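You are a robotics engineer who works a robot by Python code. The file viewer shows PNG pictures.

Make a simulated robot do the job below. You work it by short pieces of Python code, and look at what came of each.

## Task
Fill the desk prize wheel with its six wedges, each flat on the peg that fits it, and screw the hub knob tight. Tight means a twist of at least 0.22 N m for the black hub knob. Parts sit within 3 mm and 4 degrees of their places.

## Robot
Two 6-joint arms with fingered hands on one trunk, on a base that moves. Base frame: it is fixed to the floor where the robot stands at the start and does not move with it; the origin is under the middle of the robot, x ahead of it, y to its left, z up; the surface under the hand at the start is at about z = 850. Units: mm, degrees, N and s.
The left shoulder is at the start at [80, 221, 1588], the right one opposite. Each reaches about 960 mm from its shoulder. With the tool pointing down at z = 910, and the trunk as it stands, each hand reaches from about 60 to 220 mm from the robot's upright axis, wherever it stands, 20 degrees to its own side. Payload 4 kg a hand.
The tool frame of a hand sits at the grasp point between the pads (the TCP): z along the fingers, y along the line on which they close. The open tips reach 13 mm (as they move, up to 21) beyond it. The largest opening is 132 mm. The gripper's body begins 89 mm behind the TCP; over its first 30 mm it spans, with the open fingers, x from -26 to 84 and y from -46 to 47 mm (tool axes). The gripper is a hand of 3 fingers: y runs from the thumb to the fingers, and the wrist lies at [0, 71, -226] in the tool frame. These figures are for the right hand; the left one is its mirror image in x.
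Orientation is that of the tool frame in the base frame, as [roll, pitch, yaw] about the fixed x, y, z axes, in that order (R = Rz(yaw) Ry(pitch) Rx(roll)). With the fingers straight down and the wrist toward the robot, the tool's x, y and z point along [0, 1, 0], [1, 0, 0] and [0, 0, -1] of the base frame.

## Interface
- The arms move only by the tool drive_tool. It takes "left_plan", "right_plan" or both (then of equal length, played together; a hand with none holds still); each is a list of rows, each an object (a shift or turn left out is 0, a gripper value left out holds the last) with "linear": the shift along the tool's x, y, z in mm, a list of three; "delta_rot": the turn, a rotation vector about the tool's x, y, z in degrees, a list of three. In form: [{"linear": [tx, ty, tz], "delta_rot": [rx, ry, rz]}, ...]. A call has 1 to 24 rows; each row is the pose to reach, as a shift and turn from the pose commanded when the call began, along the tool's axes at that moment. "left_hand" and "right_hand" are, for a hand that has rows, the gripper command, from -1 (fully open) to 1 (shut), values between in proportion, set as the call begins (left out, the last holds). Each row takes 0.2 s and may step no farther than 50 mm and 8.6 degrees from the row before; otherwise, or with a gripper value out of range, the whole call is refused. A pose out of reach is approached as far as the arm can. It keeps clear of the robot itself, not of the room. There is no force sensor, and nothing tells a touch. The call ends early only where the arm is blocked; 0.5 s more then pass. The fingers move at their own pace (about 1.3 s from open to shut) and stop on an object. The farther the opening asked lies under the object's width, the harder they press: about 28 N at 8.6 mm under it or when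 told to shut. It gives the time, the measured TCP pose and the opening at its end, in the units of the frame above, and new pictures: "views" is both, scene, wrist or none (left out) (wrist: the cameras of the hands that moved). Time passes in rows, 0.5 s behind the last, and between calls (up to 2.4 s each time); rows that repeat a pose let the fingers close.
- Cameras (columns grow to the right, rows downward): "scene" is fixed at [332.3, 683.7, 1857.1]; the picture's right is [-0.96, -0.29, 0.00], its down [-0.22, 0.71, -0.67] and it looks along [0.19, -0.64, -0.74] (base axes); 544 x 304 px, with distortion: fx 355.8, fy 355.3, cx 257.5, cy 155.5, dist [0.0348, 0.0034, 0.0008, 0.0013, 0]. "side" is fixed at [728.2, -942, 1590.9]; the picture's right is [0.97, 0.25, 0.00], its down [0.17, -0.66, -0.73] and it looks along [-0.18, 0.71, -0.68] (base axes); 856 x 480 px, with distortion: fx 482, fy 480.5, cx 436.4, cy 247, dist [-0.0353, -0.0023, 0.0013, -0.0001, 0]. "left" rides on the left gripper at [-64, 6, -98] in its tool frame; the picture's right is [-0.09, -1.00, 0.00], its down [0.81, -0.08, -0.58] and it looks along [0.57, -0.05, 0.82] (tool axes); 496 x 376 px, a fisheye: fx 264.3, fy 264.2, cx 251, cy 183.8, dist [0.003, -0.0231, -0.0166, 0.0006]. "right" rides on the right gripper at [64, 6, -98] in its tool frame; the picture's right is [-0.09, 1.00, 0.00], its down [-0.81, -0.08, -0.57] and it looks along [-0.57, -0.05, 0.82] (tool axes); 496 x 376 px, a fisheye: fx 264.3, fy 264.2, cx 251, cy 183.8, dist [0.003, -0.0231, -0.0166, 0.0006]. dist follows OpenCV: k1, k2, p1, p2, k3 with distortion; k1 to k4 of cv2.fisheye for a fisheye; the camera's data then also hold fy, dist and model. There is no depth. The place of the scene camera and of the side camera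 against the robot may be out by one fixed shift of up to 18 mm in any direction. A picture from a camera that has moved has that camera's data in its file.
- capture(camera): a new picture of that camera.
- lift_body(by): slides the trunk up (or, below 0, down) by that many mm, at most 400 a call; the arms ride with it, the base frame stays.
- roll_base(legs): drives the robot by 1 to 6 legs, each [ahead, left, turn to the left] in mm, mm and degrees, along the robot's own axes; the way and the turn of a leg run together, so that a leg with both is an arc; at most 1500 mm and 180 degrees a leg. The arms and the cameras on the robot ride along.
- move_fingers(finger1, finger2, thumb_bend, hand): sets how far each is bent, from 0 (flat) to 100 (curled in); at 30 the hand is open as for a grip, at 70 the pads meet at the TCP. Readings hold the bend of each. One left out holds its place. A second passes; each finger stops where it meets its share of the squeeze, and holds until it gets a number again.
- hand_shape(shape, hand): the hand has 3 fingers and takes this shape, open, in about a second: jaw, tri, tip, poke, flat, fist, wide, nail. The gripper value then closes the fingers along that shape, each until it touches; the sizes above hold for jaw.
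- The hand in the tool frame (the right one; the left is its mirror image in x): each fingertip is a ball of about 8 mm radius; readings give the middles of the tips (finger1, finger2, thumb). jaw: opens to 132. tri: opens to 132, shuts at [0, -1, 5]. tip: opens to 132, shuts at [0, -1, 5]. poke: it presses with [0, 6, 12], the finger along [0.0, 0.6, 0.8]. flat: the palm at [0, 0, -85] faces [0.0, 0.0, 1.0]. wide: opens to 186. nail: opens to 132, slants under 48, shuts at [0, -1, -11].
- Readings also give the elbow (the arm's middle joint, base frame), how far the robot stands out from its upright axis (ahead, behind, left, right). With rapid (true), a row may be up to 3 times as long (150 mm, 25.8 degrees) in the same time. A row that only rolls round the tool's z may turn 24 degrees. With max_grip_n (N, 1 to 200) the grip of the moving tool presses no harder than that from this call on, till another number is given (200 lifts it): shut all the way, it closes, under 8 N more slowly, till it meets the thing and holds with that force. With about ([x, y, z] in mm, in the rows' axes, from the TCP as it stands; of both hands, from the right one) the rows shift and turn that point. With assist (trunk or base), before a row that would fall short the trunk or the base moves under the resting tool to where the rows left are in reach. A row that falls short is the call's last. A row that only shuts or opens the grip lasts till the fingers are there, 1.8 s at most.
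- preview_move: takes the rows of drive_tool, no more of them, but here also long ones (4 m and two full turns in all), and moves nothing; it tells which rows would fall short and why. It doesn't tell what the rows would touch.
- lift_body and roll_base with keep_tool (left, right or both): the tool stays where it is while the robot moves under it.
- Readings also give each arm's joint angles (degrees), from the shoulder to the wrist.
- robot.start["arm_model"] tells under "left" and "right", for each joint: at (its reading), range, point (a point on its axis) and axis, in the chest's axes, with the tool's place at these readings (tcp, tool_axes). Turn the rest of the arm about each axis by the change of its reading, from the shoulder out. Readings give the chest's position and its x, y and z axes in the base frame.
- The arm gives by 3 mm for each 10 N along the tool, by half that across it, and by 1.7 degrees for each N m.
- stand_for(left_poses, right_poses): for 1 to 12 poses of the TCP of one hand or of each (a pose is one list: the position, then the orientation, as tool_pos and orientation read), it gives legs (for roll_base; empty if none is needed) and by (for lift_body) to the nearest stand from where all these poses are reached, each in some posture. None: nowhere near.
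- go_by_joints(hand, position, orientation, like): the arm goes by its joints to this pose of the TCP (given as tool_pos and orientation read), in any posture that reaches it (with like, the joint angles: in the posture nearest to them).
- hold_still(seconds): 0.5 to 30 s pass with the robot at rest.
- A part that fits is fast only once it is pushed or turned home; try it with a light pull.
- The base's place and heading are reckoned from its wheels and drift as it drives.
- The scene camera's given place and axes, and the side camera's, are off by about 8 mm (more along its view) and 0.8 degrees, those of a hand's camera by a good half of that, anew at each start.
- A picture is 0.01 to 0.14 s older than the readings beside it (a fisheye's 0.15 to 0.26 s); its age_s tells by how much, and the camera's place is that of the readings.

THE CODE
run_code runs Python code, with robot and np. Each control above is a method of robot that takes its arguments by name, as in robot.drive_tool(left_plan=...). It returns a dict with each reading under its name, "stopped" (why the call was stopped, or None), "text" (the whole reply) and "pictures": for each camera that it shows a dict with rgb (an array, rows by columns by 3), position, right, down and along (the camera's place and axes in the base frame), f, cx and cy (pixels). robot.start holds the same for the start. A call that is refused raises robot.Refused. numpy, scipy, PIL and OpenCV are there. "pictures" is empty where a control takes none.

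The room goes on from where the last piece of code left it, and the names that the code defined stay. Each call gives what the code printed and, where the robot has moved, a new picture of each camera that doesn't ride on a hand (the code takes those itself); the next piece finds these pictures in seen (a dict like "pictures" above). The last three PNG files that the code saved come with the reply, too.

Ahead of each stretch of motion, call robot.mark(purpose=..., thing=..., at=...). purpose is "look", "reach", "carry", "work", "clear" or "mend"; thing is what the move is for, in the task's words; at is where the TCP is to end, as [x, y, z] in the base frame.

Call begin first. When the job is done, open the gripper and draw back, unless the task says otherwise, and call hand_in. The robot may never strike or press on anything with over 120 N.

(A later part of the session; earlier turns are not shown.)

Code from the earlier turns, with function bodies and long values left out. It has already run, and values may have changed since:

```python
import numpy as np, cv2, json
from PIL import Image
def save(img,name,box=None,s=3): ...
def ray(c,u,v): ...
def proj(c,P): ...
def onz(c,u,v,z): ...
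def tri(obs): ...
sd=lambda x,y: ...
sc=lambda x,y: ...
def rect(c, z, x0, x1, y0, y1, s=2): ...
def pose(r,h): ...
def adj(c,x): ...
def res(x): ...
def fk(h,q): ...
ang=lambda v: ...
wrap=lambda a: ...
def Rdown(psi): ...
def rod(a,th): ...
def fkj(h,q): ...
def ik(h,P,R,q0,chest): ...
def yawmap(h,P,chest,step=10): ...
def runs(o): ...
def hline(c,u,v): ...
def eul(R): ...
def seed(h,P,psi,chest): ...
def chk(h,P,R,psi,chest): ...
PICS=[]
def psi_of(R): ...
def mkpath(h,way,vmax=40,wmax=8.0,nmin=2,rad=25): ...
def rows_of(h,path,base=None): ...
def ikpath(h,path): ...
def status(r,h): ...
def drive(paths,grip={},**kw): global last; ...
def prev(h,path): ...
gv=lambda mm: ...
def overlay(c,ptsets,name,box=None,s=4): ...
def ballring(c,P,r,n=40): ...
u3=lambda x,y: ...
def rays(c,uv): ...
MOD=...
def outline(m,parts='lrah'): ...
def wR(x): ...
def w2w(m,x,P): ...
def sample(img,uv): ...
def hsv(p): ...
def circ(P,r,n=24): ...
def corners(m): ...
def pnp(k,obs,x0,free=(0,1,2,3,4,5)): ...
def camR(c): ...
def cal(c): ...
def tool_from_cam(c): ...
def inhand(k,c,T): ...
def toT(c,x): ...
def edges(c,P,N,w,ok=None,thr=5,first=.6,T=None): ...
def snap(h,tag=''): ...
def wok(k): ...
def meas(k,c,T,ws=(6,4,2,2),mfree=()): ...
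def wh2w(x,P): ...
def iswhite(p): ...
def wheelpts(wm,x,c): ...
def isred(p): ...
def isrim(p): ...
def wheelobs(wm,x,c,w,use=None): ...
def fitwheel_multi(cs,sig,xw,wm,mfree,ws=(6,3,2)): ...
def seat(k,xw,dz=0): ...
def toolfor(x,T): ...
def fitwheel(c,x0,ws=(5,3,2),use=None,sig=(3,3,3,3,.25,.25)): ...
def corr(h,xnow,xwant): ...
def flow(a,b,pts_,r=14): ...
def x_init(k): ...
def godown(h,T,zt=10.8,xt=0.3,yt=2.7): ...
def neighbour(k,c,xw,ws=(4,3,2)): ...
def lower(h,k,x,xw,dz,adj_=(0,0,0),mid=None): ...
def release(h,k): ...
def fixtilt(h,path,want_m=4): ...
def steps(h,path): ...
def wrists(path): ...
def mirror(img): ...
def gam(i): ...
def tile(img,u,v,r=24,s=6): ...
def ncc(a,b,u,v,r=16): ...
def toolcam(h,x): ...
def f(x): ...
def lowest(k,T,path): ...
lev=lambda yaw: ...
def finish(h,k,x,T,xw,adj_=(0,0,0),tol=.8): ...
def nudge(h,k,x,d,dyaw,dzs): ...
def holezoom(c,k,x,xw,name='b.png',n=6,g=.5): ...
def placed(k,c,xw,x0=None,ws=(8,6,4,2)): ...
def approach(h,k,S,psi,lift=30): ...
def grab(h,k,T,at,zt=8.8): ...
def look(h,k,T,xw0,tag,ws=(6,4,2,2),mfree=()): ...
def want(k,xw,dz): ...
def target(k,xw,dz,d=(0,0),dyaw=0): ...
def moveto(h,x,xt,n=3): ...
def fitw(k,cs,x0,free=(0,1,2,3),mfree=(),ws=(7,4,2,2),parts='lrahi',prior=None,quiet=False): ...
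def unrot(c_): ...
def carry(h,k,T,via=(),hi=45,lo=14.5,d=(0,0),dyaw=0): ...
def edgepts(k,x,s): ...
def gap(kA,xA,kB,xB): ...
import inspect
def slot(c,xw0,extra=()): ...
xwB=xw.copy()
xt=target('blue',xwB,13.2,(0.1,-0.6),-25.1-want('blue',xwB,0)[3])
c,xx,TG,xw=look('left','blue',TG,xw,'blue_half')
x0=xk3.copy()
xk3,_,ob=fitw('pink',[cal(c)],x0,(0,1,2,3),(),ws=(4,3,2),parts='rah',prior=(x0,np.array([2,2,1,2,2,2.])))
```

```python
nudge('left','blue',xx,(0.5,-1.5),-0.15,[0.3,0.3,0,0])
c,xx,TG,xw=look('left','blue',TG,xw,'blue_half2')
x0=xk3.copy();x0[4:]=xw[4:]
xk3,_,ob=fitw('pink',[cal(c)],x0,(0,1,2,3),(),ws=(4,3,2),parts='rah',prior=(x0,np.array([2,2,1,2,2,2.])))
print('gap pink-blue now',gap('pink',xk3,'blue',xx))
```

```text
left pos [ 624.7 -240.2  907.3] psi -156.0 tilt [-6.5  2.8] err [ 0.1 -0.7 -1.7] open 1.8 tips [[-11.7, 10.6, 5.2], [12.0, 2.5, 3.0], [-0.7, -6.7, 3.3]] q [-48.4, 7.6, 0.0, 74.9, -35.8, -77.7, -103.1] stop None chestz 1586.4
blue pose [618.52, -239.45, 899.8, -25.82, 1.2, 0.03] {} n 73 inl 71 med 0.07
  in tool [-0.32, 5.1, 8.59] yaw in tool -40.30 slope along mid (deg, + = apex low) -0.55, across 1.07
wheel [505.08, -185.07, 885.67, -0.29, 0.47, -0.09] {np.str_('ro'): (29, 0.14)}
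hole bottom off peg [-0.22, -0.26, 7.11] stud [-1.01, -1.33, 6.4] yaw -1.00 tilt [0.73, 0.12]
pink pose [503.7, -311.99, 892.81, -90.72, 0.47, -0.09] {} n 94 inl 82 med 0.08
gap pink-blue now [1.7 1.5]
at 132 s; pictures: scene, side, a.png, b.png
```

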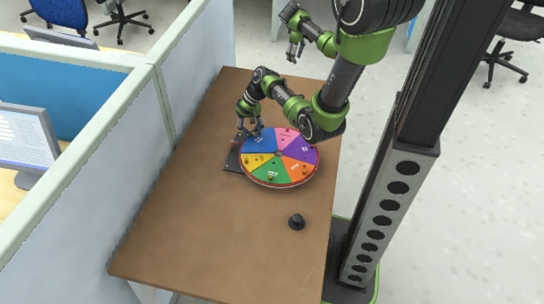

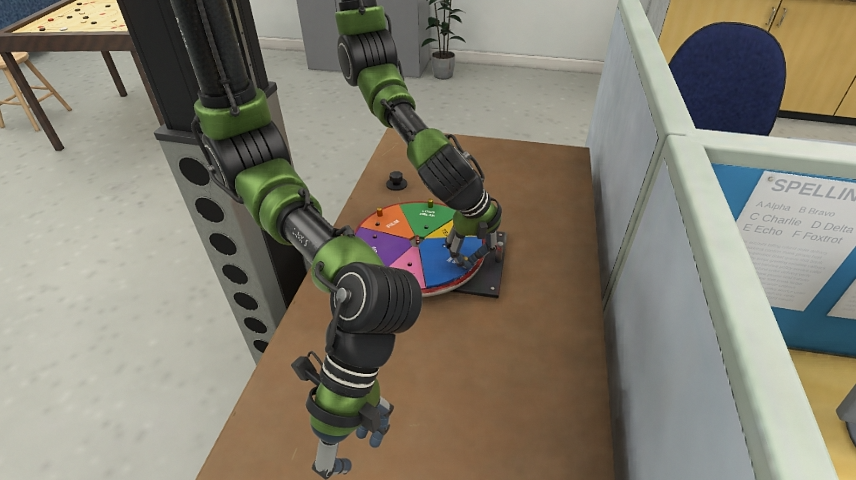

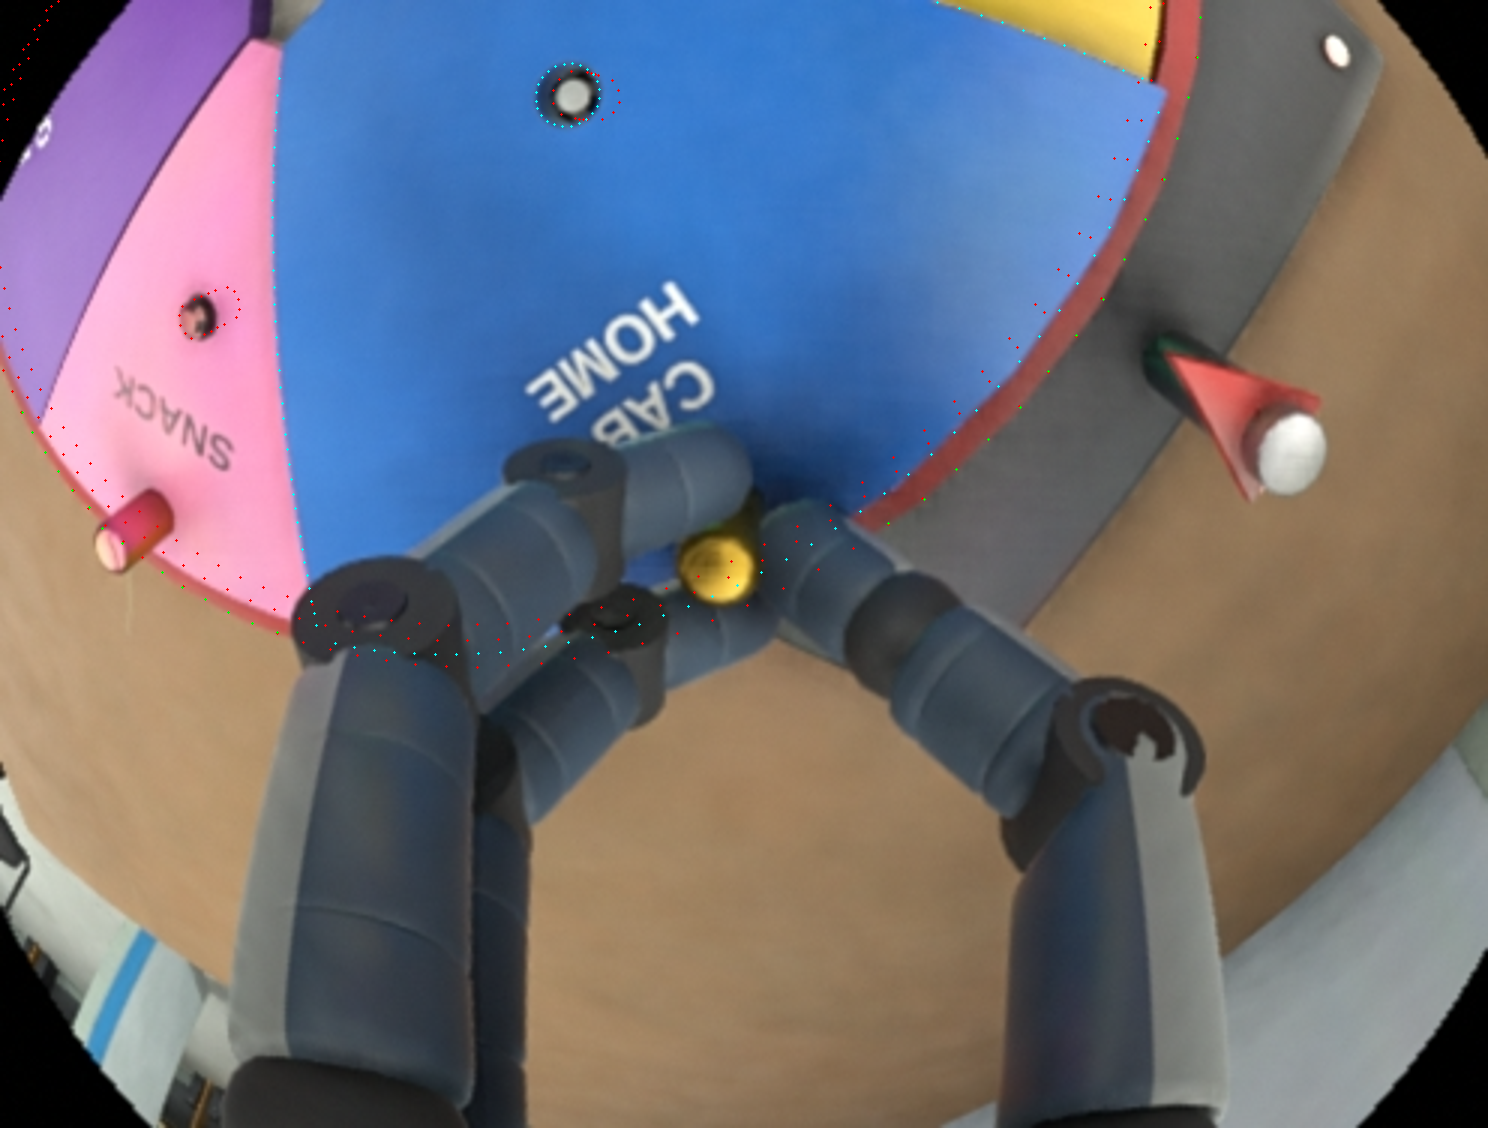

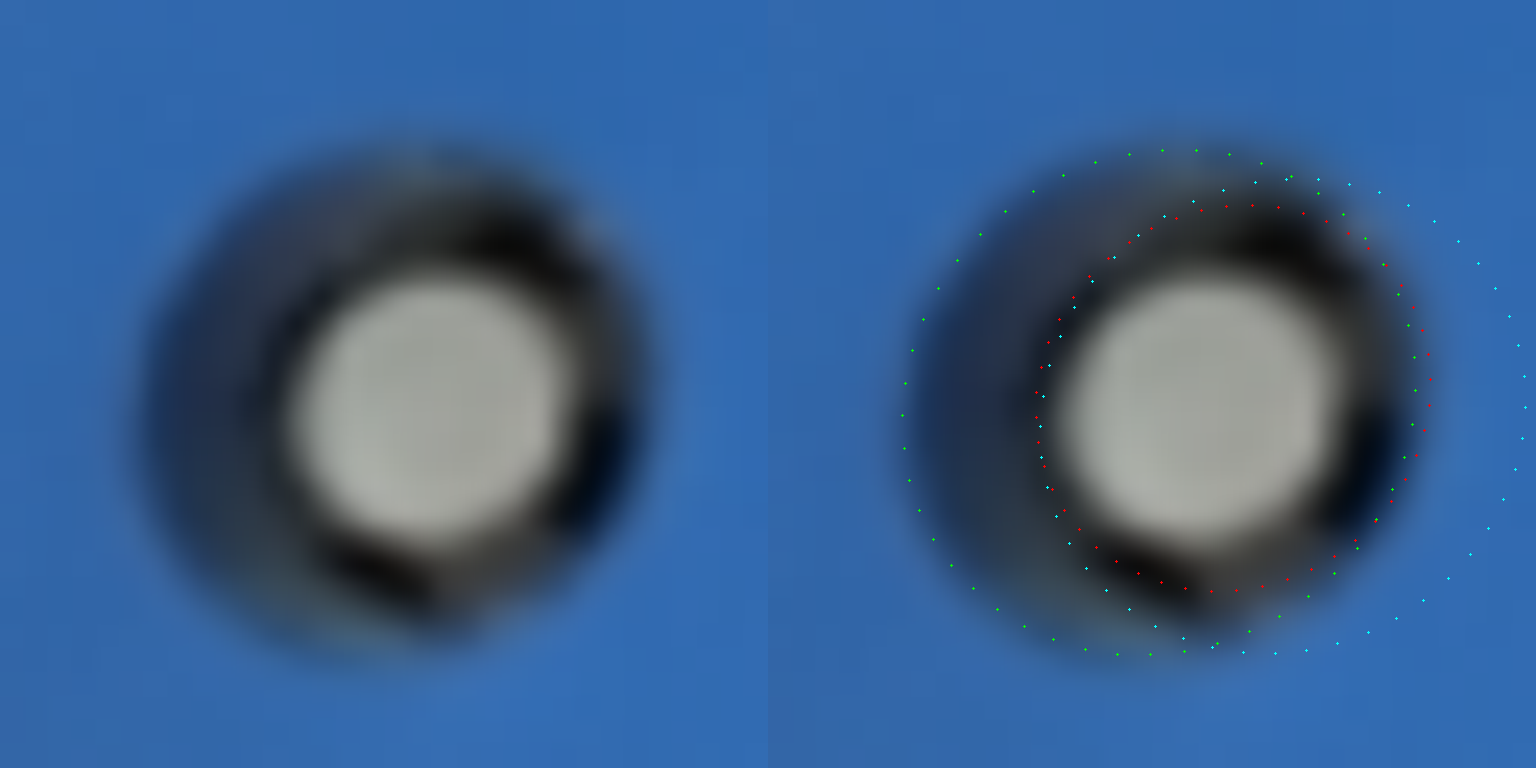

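```python
nudge('left','blue',xx,(0.1,-0.6),0.7,[0.3,0.3,0,0])
c,xx,TG,xw=look('left','blue',TG,xw,'blue_half3')
x0=xk3.copy();x0[4:]=xw[4:]
xk3,_,ob=fitw('pink',[cal(c)],x0,(0,1,2,3),(),ws=(4,3,2),parts='rah',prior=(x0,np.array([2,2,1,2,2,2.])))
print('gap pink-blue now',gap('pink',xk3,'blue',xx))
```

```text
left pos [ 625.  -238.9  908.7] psi -155.2 tilt [-6.5  2.8] err [-0.2  0.5 -0.3] open 1.7 tips [[-11.6, 10.5, 5.5], [12.0, 2.5, 3.0], [-0.7, -6.7, 3.3]] q [-48.3, 7.7, 0.0, 74.9, -35.9, -78.2, -102.7] stop None chestz 1586.4
blue pose [619.26, -239.14, 900.5, -25.06, -0.15, -0.85] {} n 77 inl 75 med 0.08
  in tool [-0.08, 5.05, 8.84] yaw in tool -40.50 slope along mid (deg, + = apex low) 0.83, across 0.22
wheel [504.78, -184.81, 885.99, -0.29, 0.33, -0.03] {np.str_('ro'): (29, 0.12)}
hole bottom off peg [0.33, -1.13, 5.62] stud [0.02, -1.31, 6.76] yaw -0.23 tilt [-0.49, -0.81]
pink pose [503.1, -311.66, 893.42, -90.77, 0.33, -0.03] {} n 93 inl 85 med 0.07
gap pink-blue now [1.9 3.4]
at 133 s; pictures: scene, side, a.png, b.png
```

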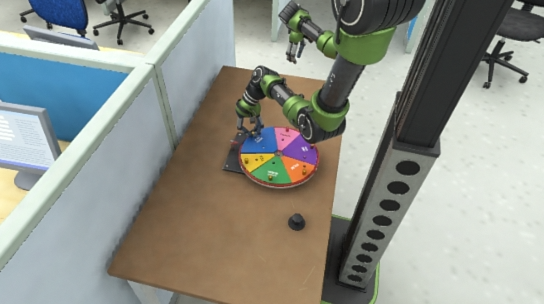

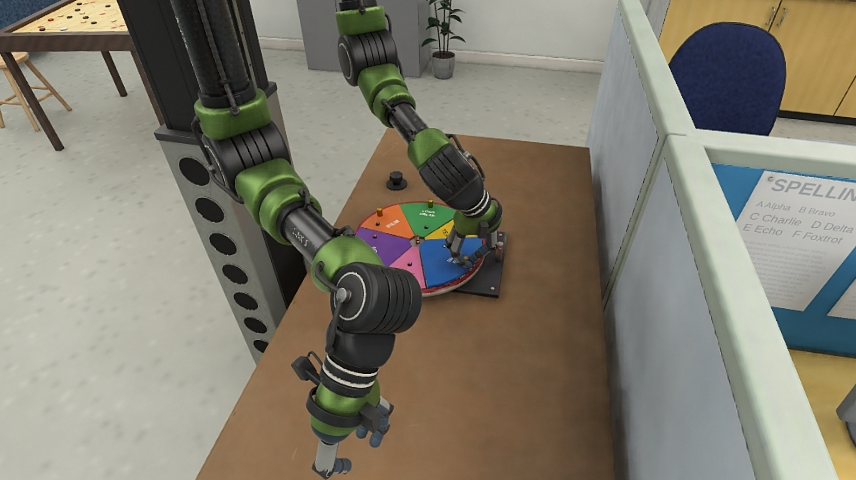

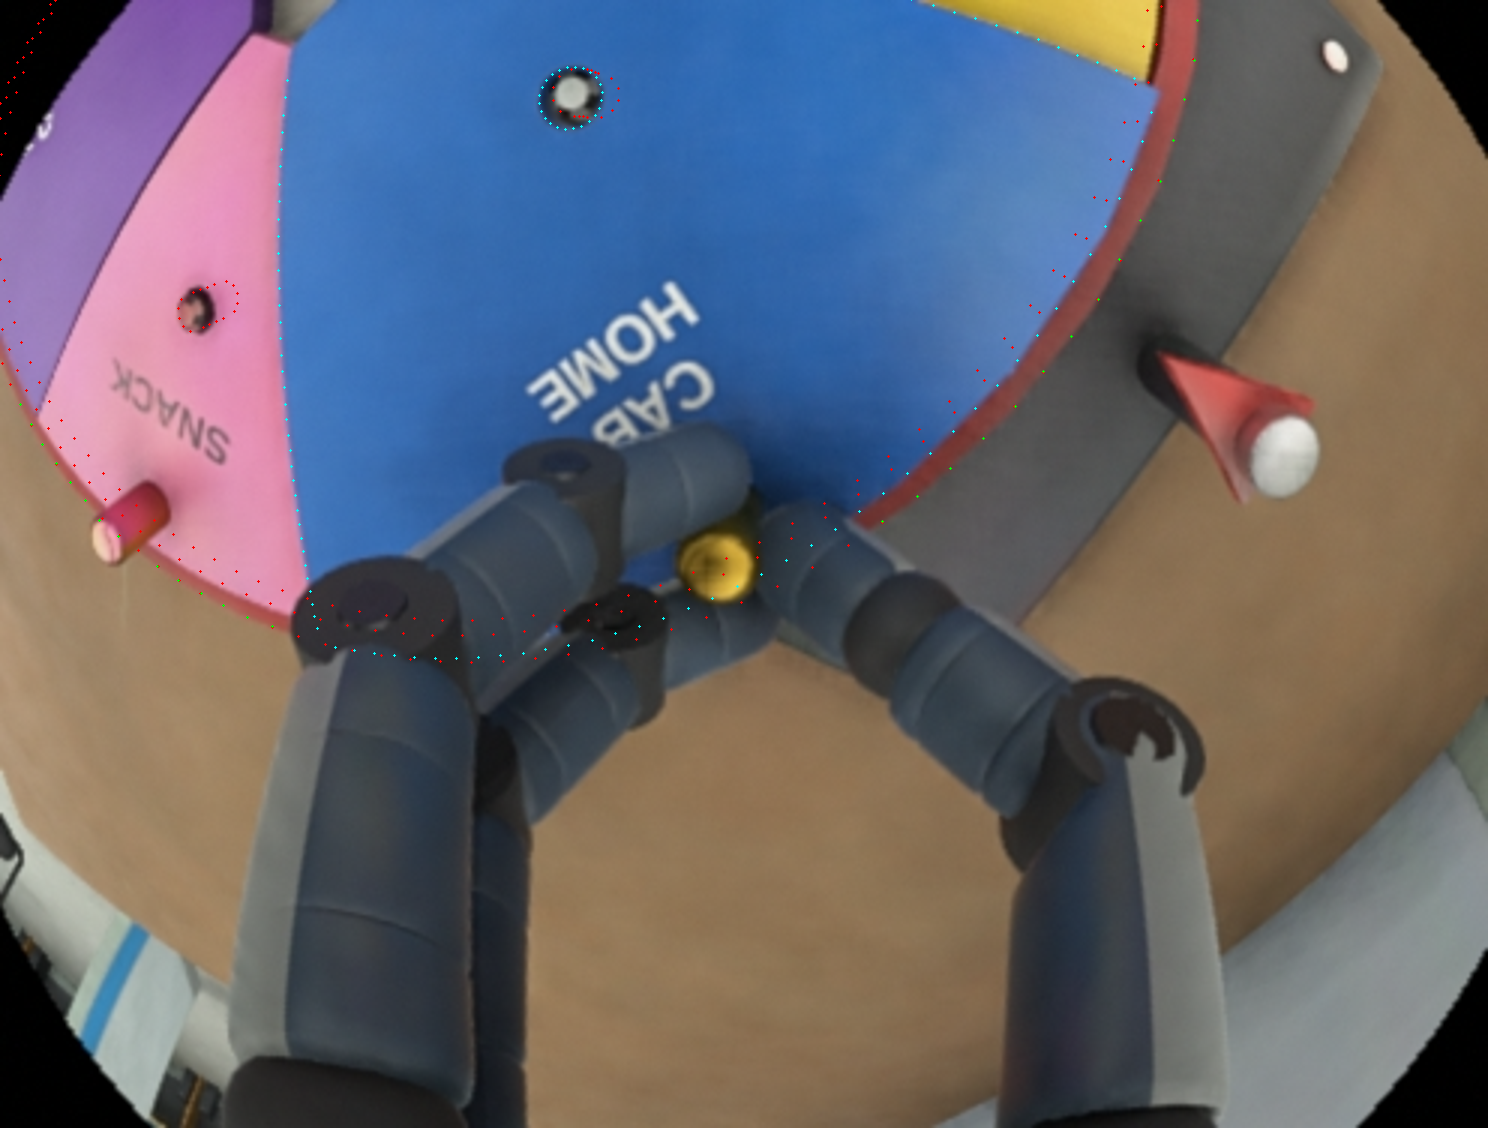

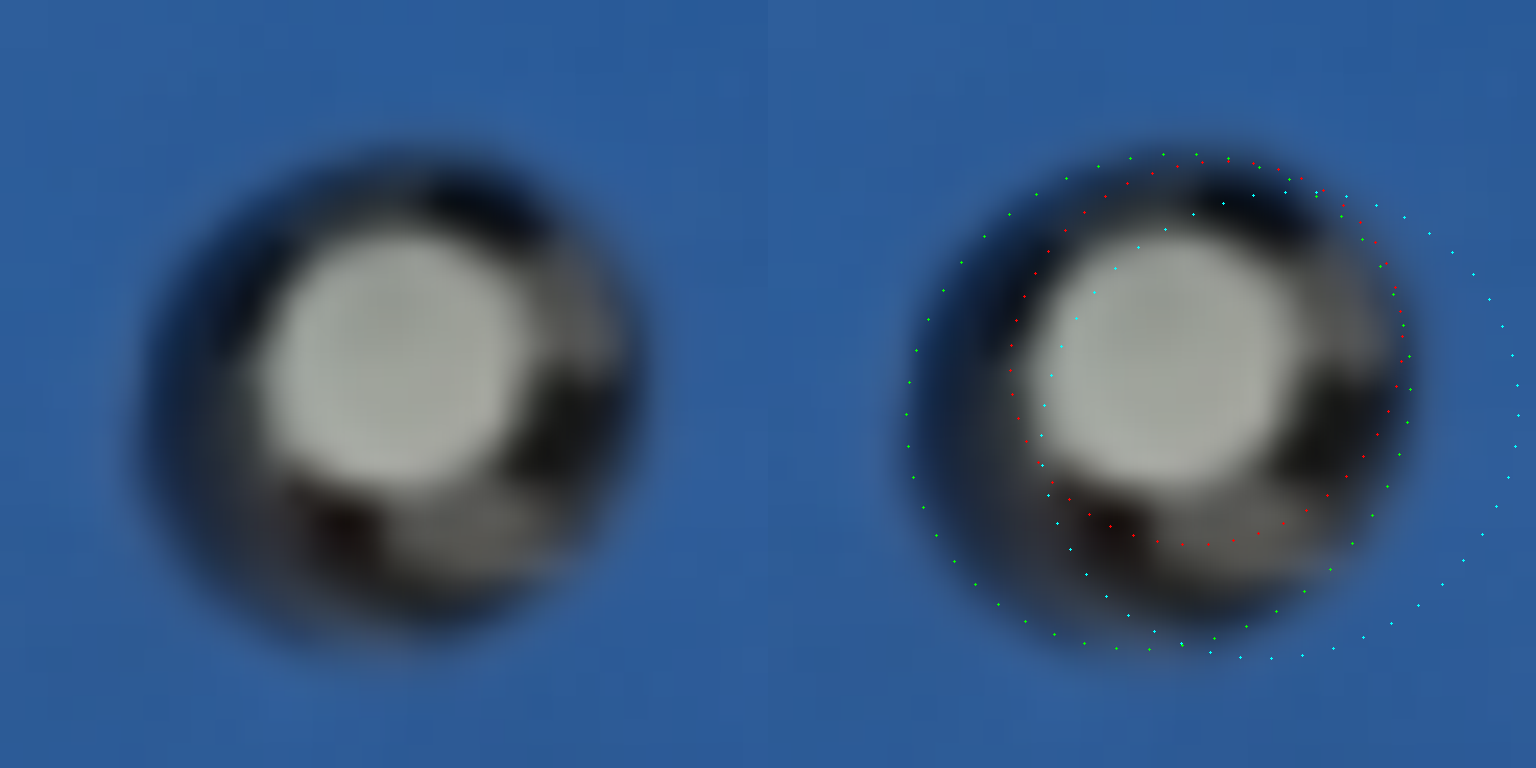

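```python
nudge('left','blue',xx,(-0.5,0.3),-0.15,[-1,-2.5,-4,-5.5,-6.8,-6.8])
c,xx,TG,xw=look('left','blue',TG,xw,'blue_in')
x0=xk3.copy();x0[4:]=xw[4:]
xk3,_,ob=fitw('pink',[cal(c)],x0,(0,1,2,3),(),ws=(4,3,2),parts='rah',prior=(x0,np.array([2,2,1,2,2,2.])))
print('gap pink-blue now',gap('pink',xk3,'blue',xx))
```

```text
left pos [ 624.2 -239.8  903.1] psi -155.2 tilt [-6.5  2.8] err [-0.4 -0.5  0.9] open 1.7 tips [[-11.6, 10.5, 5.5], [12.0, 2.5, 3.0], [-0.7, -6.7, 3.3]] q [-48.4, 8.1, 0.0, 73.3, -36.0, -77.2, -101.9] stop None chestz 1586.4
blue pose [618.5, -240.02, 894.22, -25.29, -0.2, -0.12] {} n 78 inl 70 med 0.11
  in tool [-0.16, 5.15, 8.47] yaw in tool -40.18 slope along mid (deg, + = apex low) 0.20, across -0.13
wheel [504.08, -185.24, 885.95, 1.1, 0.12, -0.1] {np.str_('blue'): (2, 0.09), np.str_('ro'): (25, 0.11)}
hole bottom off peg [0.18, -2.89, -0.09] stud [-1.28, -4.58, 0.17] yaw -1.85 tilt [-0.33, -0.02]
pink pose [502.5, -312.46, 893.55, -90.63, 0.12, -0.1] {} n 91 inl 86 med 0.06
gap pink-blue now [2.2 2.9]
at 134 s; pictures: scene, side, a.png, b.png
```

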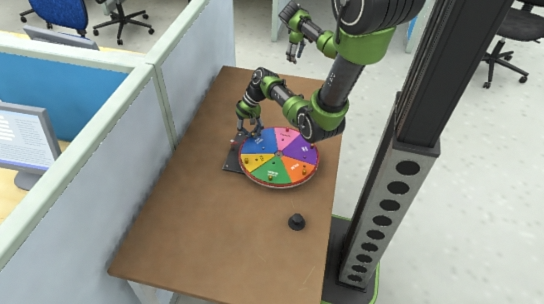

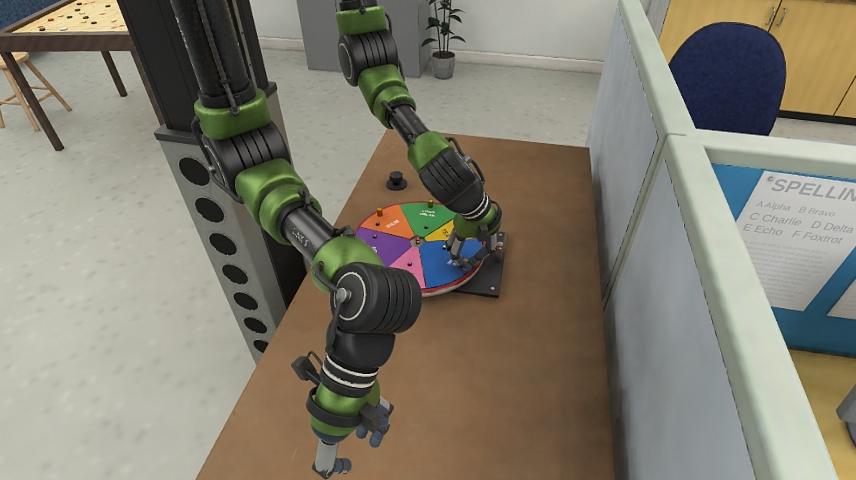

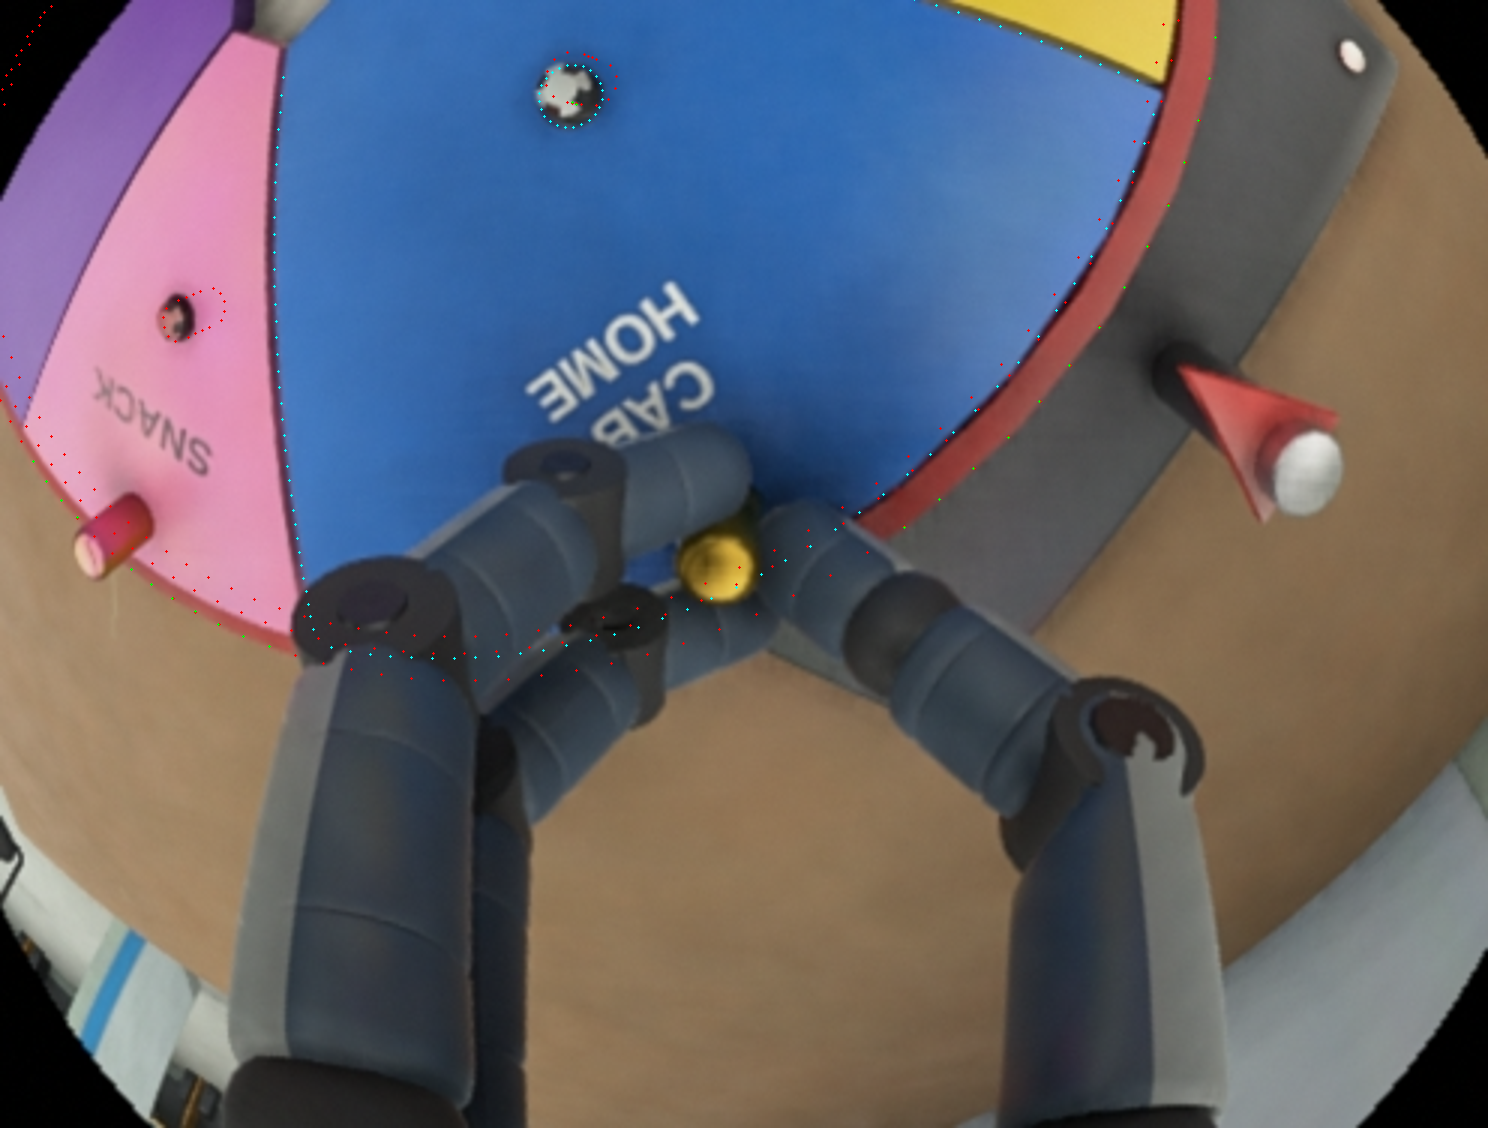

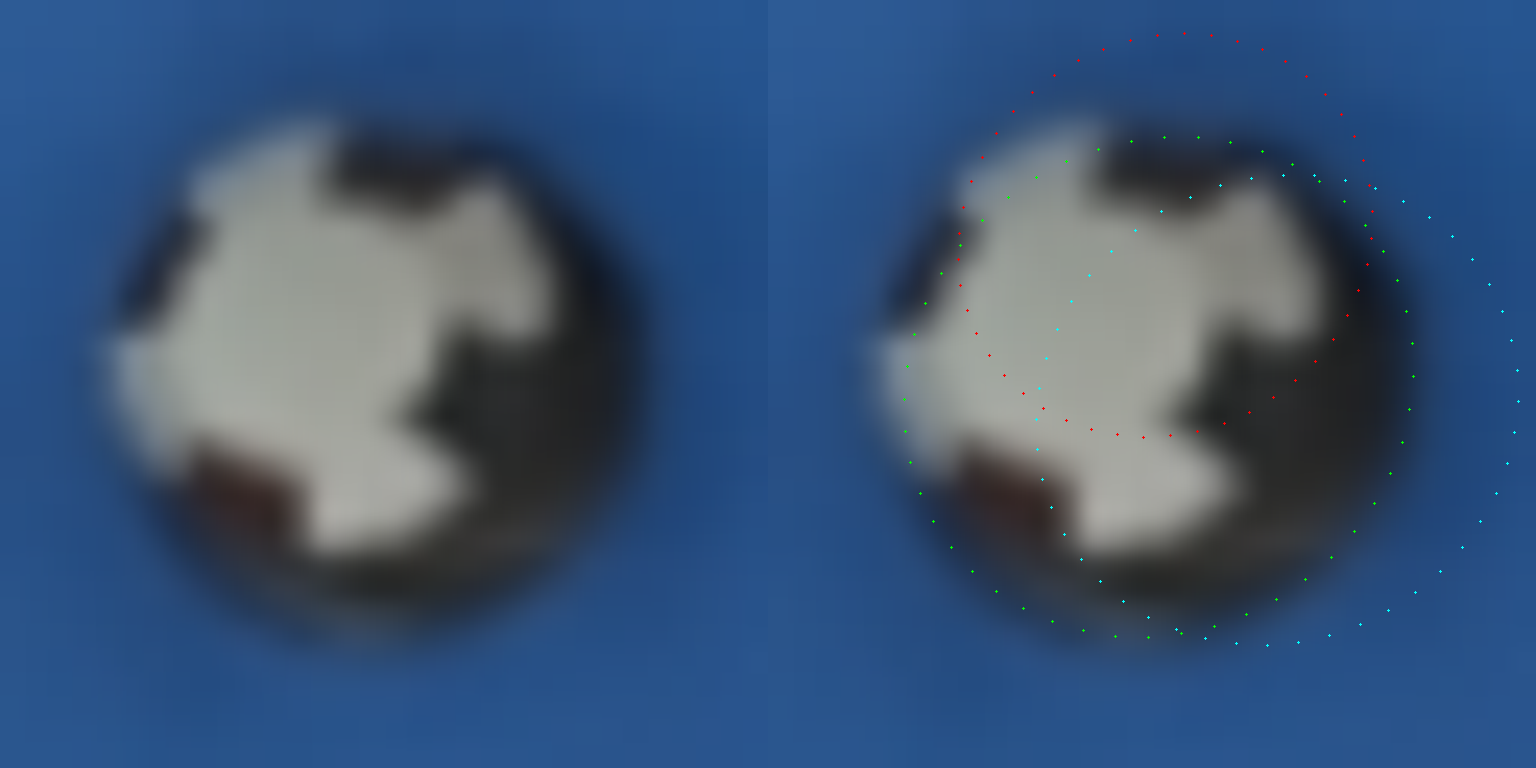

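```python
release('left','blue')
c=snap('left','blue_rel')
xb,_,ob=fitw('blue',[cal(c)],xx,(0,1,2,3,4,5),(),ws=(4,3,2),parts='lra',prior=(xx,np.array([2,2,2,2,2,2.])))
xk3,_,ob=fitw('pink',[cal(c)],xk3,(0,1,2,3),(),ws=(4,3,2),parts='lra',prior=(xk3,np.array([2,2,1,2,2,2.])))
print('gap pink-blue now',gap('pink',xk3,'blue',xb))
save(c['rgb'],'a.png',None,3) if False else overlay(cal(c),[w2w(MOD['blue'],xb,outline(MOD['blue'])[0])],'a.png',None,3)
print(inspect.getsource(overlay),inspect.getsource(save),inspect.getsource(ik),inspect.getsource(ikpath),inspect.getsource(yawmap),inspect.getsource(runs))
print([p['tag'] for p in PICS])
```

```text
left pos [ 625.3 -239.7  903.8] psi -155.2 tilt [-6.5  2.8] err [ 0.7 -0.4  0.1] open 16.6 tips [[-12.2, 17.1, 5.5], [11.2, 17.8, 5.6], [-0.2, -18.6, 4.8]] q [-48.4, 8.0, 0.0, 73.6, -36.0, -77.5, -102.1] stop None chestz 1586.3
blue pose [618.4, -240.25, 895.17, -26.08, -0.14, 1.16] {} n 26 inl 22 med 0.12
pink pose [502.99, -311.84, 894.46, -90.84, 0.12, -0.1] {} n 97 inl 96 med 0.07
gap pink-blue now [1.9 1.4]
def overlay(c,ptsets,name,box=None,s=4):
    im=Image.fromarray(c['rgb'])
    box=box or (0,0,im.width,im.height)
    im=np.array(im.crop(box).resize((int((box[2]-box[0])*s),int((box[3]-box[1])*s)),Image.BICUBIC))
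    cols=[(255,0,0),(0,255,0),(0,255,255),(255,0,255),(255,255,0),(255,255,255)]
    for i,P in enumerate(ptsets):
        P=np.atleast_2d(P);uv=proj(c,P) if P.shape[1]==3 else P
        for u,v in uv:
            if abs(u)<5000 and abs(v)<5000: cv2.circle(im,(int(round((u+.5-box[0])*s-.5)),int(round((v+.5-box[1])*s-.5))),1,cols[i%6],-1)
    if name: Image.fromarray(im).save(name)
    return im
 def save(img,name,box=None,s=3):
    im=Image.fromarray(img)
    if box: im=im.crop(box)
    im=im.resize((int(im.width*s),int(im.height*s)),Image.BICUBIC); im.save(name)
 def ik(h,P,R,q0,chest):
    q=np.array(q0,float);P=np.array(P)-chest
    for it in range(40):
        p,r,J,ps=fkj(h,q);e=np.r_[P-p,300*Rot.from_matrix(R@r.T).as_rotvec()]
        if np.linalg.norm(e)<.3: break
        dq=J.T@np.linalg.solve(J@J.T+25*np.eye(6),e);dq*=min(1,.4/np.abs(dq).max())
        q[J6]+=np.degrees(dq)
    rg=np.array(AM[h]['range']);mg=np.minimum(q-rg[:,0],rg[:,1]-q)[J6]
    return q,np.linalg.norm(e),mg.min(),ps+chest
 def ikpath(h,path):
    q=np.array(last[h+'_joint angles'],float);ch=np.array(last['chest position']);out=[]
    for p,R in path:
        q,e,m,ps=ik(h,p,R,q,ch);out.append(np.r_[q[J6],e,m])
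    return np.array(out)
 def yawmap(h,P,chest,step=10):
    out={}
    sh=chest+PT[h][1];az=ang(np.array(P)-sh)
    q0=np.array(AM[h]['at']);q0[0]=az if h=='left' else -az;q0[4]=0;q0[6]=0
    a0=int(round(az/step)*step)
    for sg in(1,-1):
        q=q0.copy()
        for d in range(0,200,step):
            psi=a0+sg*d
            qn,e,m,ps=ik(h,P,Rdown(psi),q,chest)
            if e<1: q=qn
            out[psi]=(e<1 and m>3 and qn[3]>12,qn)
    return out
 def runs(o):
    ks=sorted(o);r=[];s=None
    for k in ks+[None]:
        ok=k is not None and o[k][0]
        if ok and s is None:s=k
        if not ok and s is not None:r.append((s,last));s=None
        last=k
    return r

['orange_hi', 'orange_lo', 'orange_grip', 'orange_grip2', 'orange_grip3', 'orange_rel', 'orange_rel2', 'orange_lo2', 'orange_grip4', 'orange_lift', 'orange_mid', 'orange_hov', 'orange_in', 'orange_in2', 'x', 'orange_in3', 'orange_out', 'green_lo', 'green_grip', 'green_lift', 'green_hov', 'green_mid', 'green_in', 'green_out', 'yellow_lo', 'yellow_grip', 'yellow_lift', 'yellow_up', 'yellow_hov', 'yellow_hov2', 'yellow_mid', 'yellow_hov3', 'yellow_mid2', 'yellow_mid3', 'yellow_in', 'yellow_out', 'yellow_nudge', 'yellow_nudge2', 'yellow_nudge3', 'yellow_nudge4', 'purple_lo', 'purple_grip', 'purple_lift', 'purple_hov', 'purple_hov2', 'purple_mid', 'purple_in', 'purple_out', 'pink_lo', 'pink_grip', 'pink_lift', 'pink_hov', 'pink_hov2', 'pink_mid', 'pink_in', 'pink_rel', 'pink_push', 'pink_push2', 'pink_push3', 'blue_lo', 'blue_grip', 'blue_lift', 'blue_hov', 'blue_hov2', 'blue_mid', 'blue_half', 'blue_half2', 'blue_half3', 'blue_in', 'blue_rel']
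at 136 s; pictures: scene, side, a.png
```

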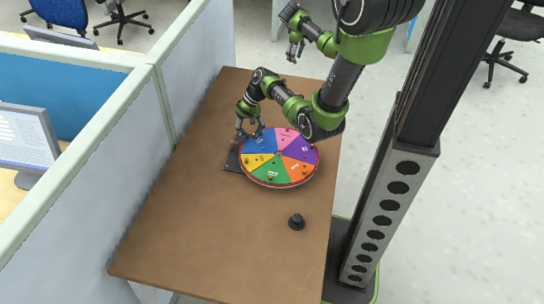

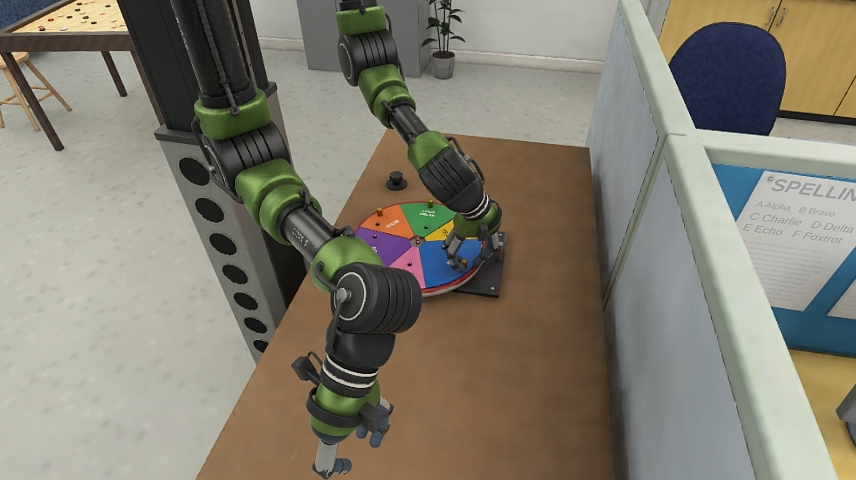

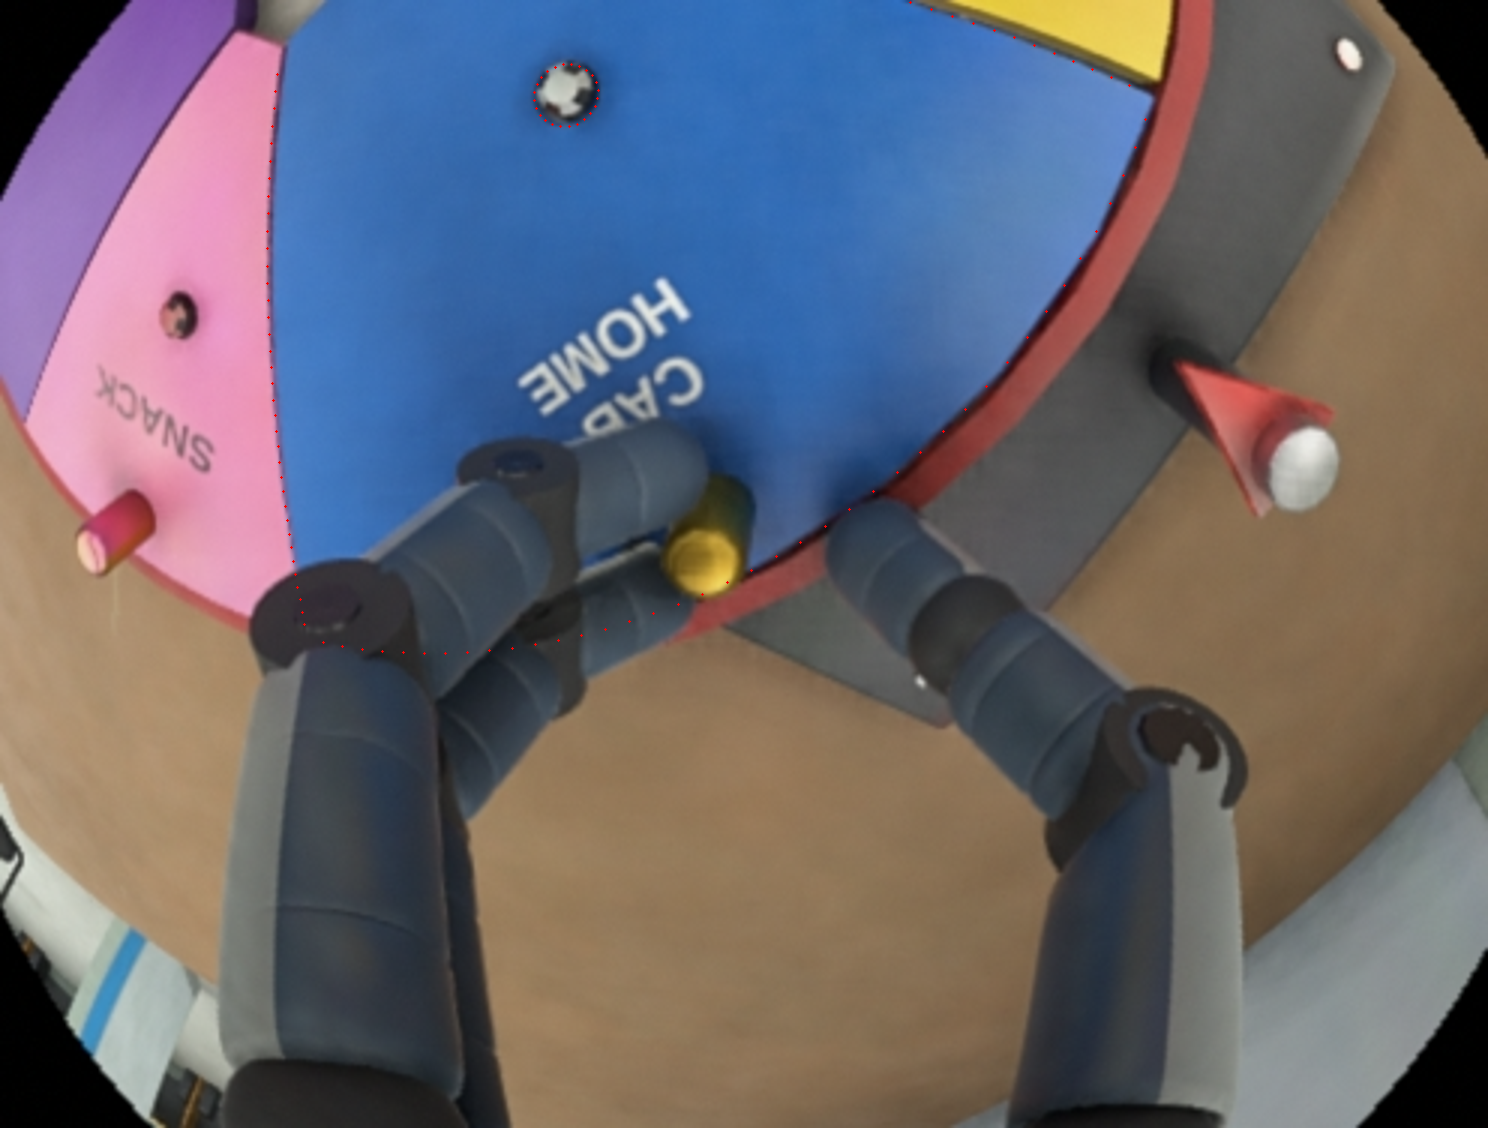

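```python
tiles=[]
for p in PICS:
    cc=cal(p);d=np.array([377,60,870.])-cc['position'];d/=np.linalg.norm(d)
    uv=proj(cc,np.array([[377,60,870.]]))[0]
    if d@cc['along']>.5 and 15<uv[0]<480 and 15<uv[1]<360: print(p['tag'],uv.round(0),cc['position'].round(0))
sel=[p for p in PICS if p['tag'] in('orange_hov','orange_in','green_hov','green_in','orange_mid','green_out')]
for p in sel:
    u,v=proj(cal(p),np.array([[377,60,870.]]))[0];u=int(u);v=int(v)
    tiles.append(overlay(cal(p),[np.array([[377,60,855.]])],None,(u-45,v-45,u+45,v+45),5))
Image.fromarray(np.vstack([np.hstack(tiles[:3]),np.hstack(tiles[3:6])])).save('a.png')
sd=robot.capture(camera='side')['pictures']['side'];sc=robot.capture(camera='scene')['pictures']['scene']
a=np.array(Image.fromarray(sd['rgb']).crop((372,156,422,206)).resize((600,600),Image.BICUBIC));b=np.array(Image.fromarray(sc['rgb']).crop((272,197,322,247)).resize((600,600),Image.BICUBIC))
Image.fromarray((255*(np.hstack([a,b])/255.)**.6).astype(np.uint8)).save('b.png')
```

```text
orange_mid [426. 267.] [ 436. -303. 1054.]
orange_hov [273. 304.] [ 400. -173. 1021.]
orange_in [276. 319.] [ 398. -173. 1005.]
orange_in2 [272. 318.] [ 399. -172. 1006.]
x [272. 318.] [ 399. -172. 1006.]
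orange_in3 [269. 318.] [ 401. -171. 1006.]
orange_out [268. 319.] [ 401. -171. 1005.]
green_hov [464. 169.] [ 476. -108. 1018.]
green_mid [466. 177.] [ 476. -109. 1012.]
green_in [472. 181.] [ 477. -109. 1004.]
green_out [471. 182.] [ 478. -109. 1005.]
yellow_up [313. 352.] [ 790. -152. 1052.]
at 136 s; pictures: a.png, b.png
```

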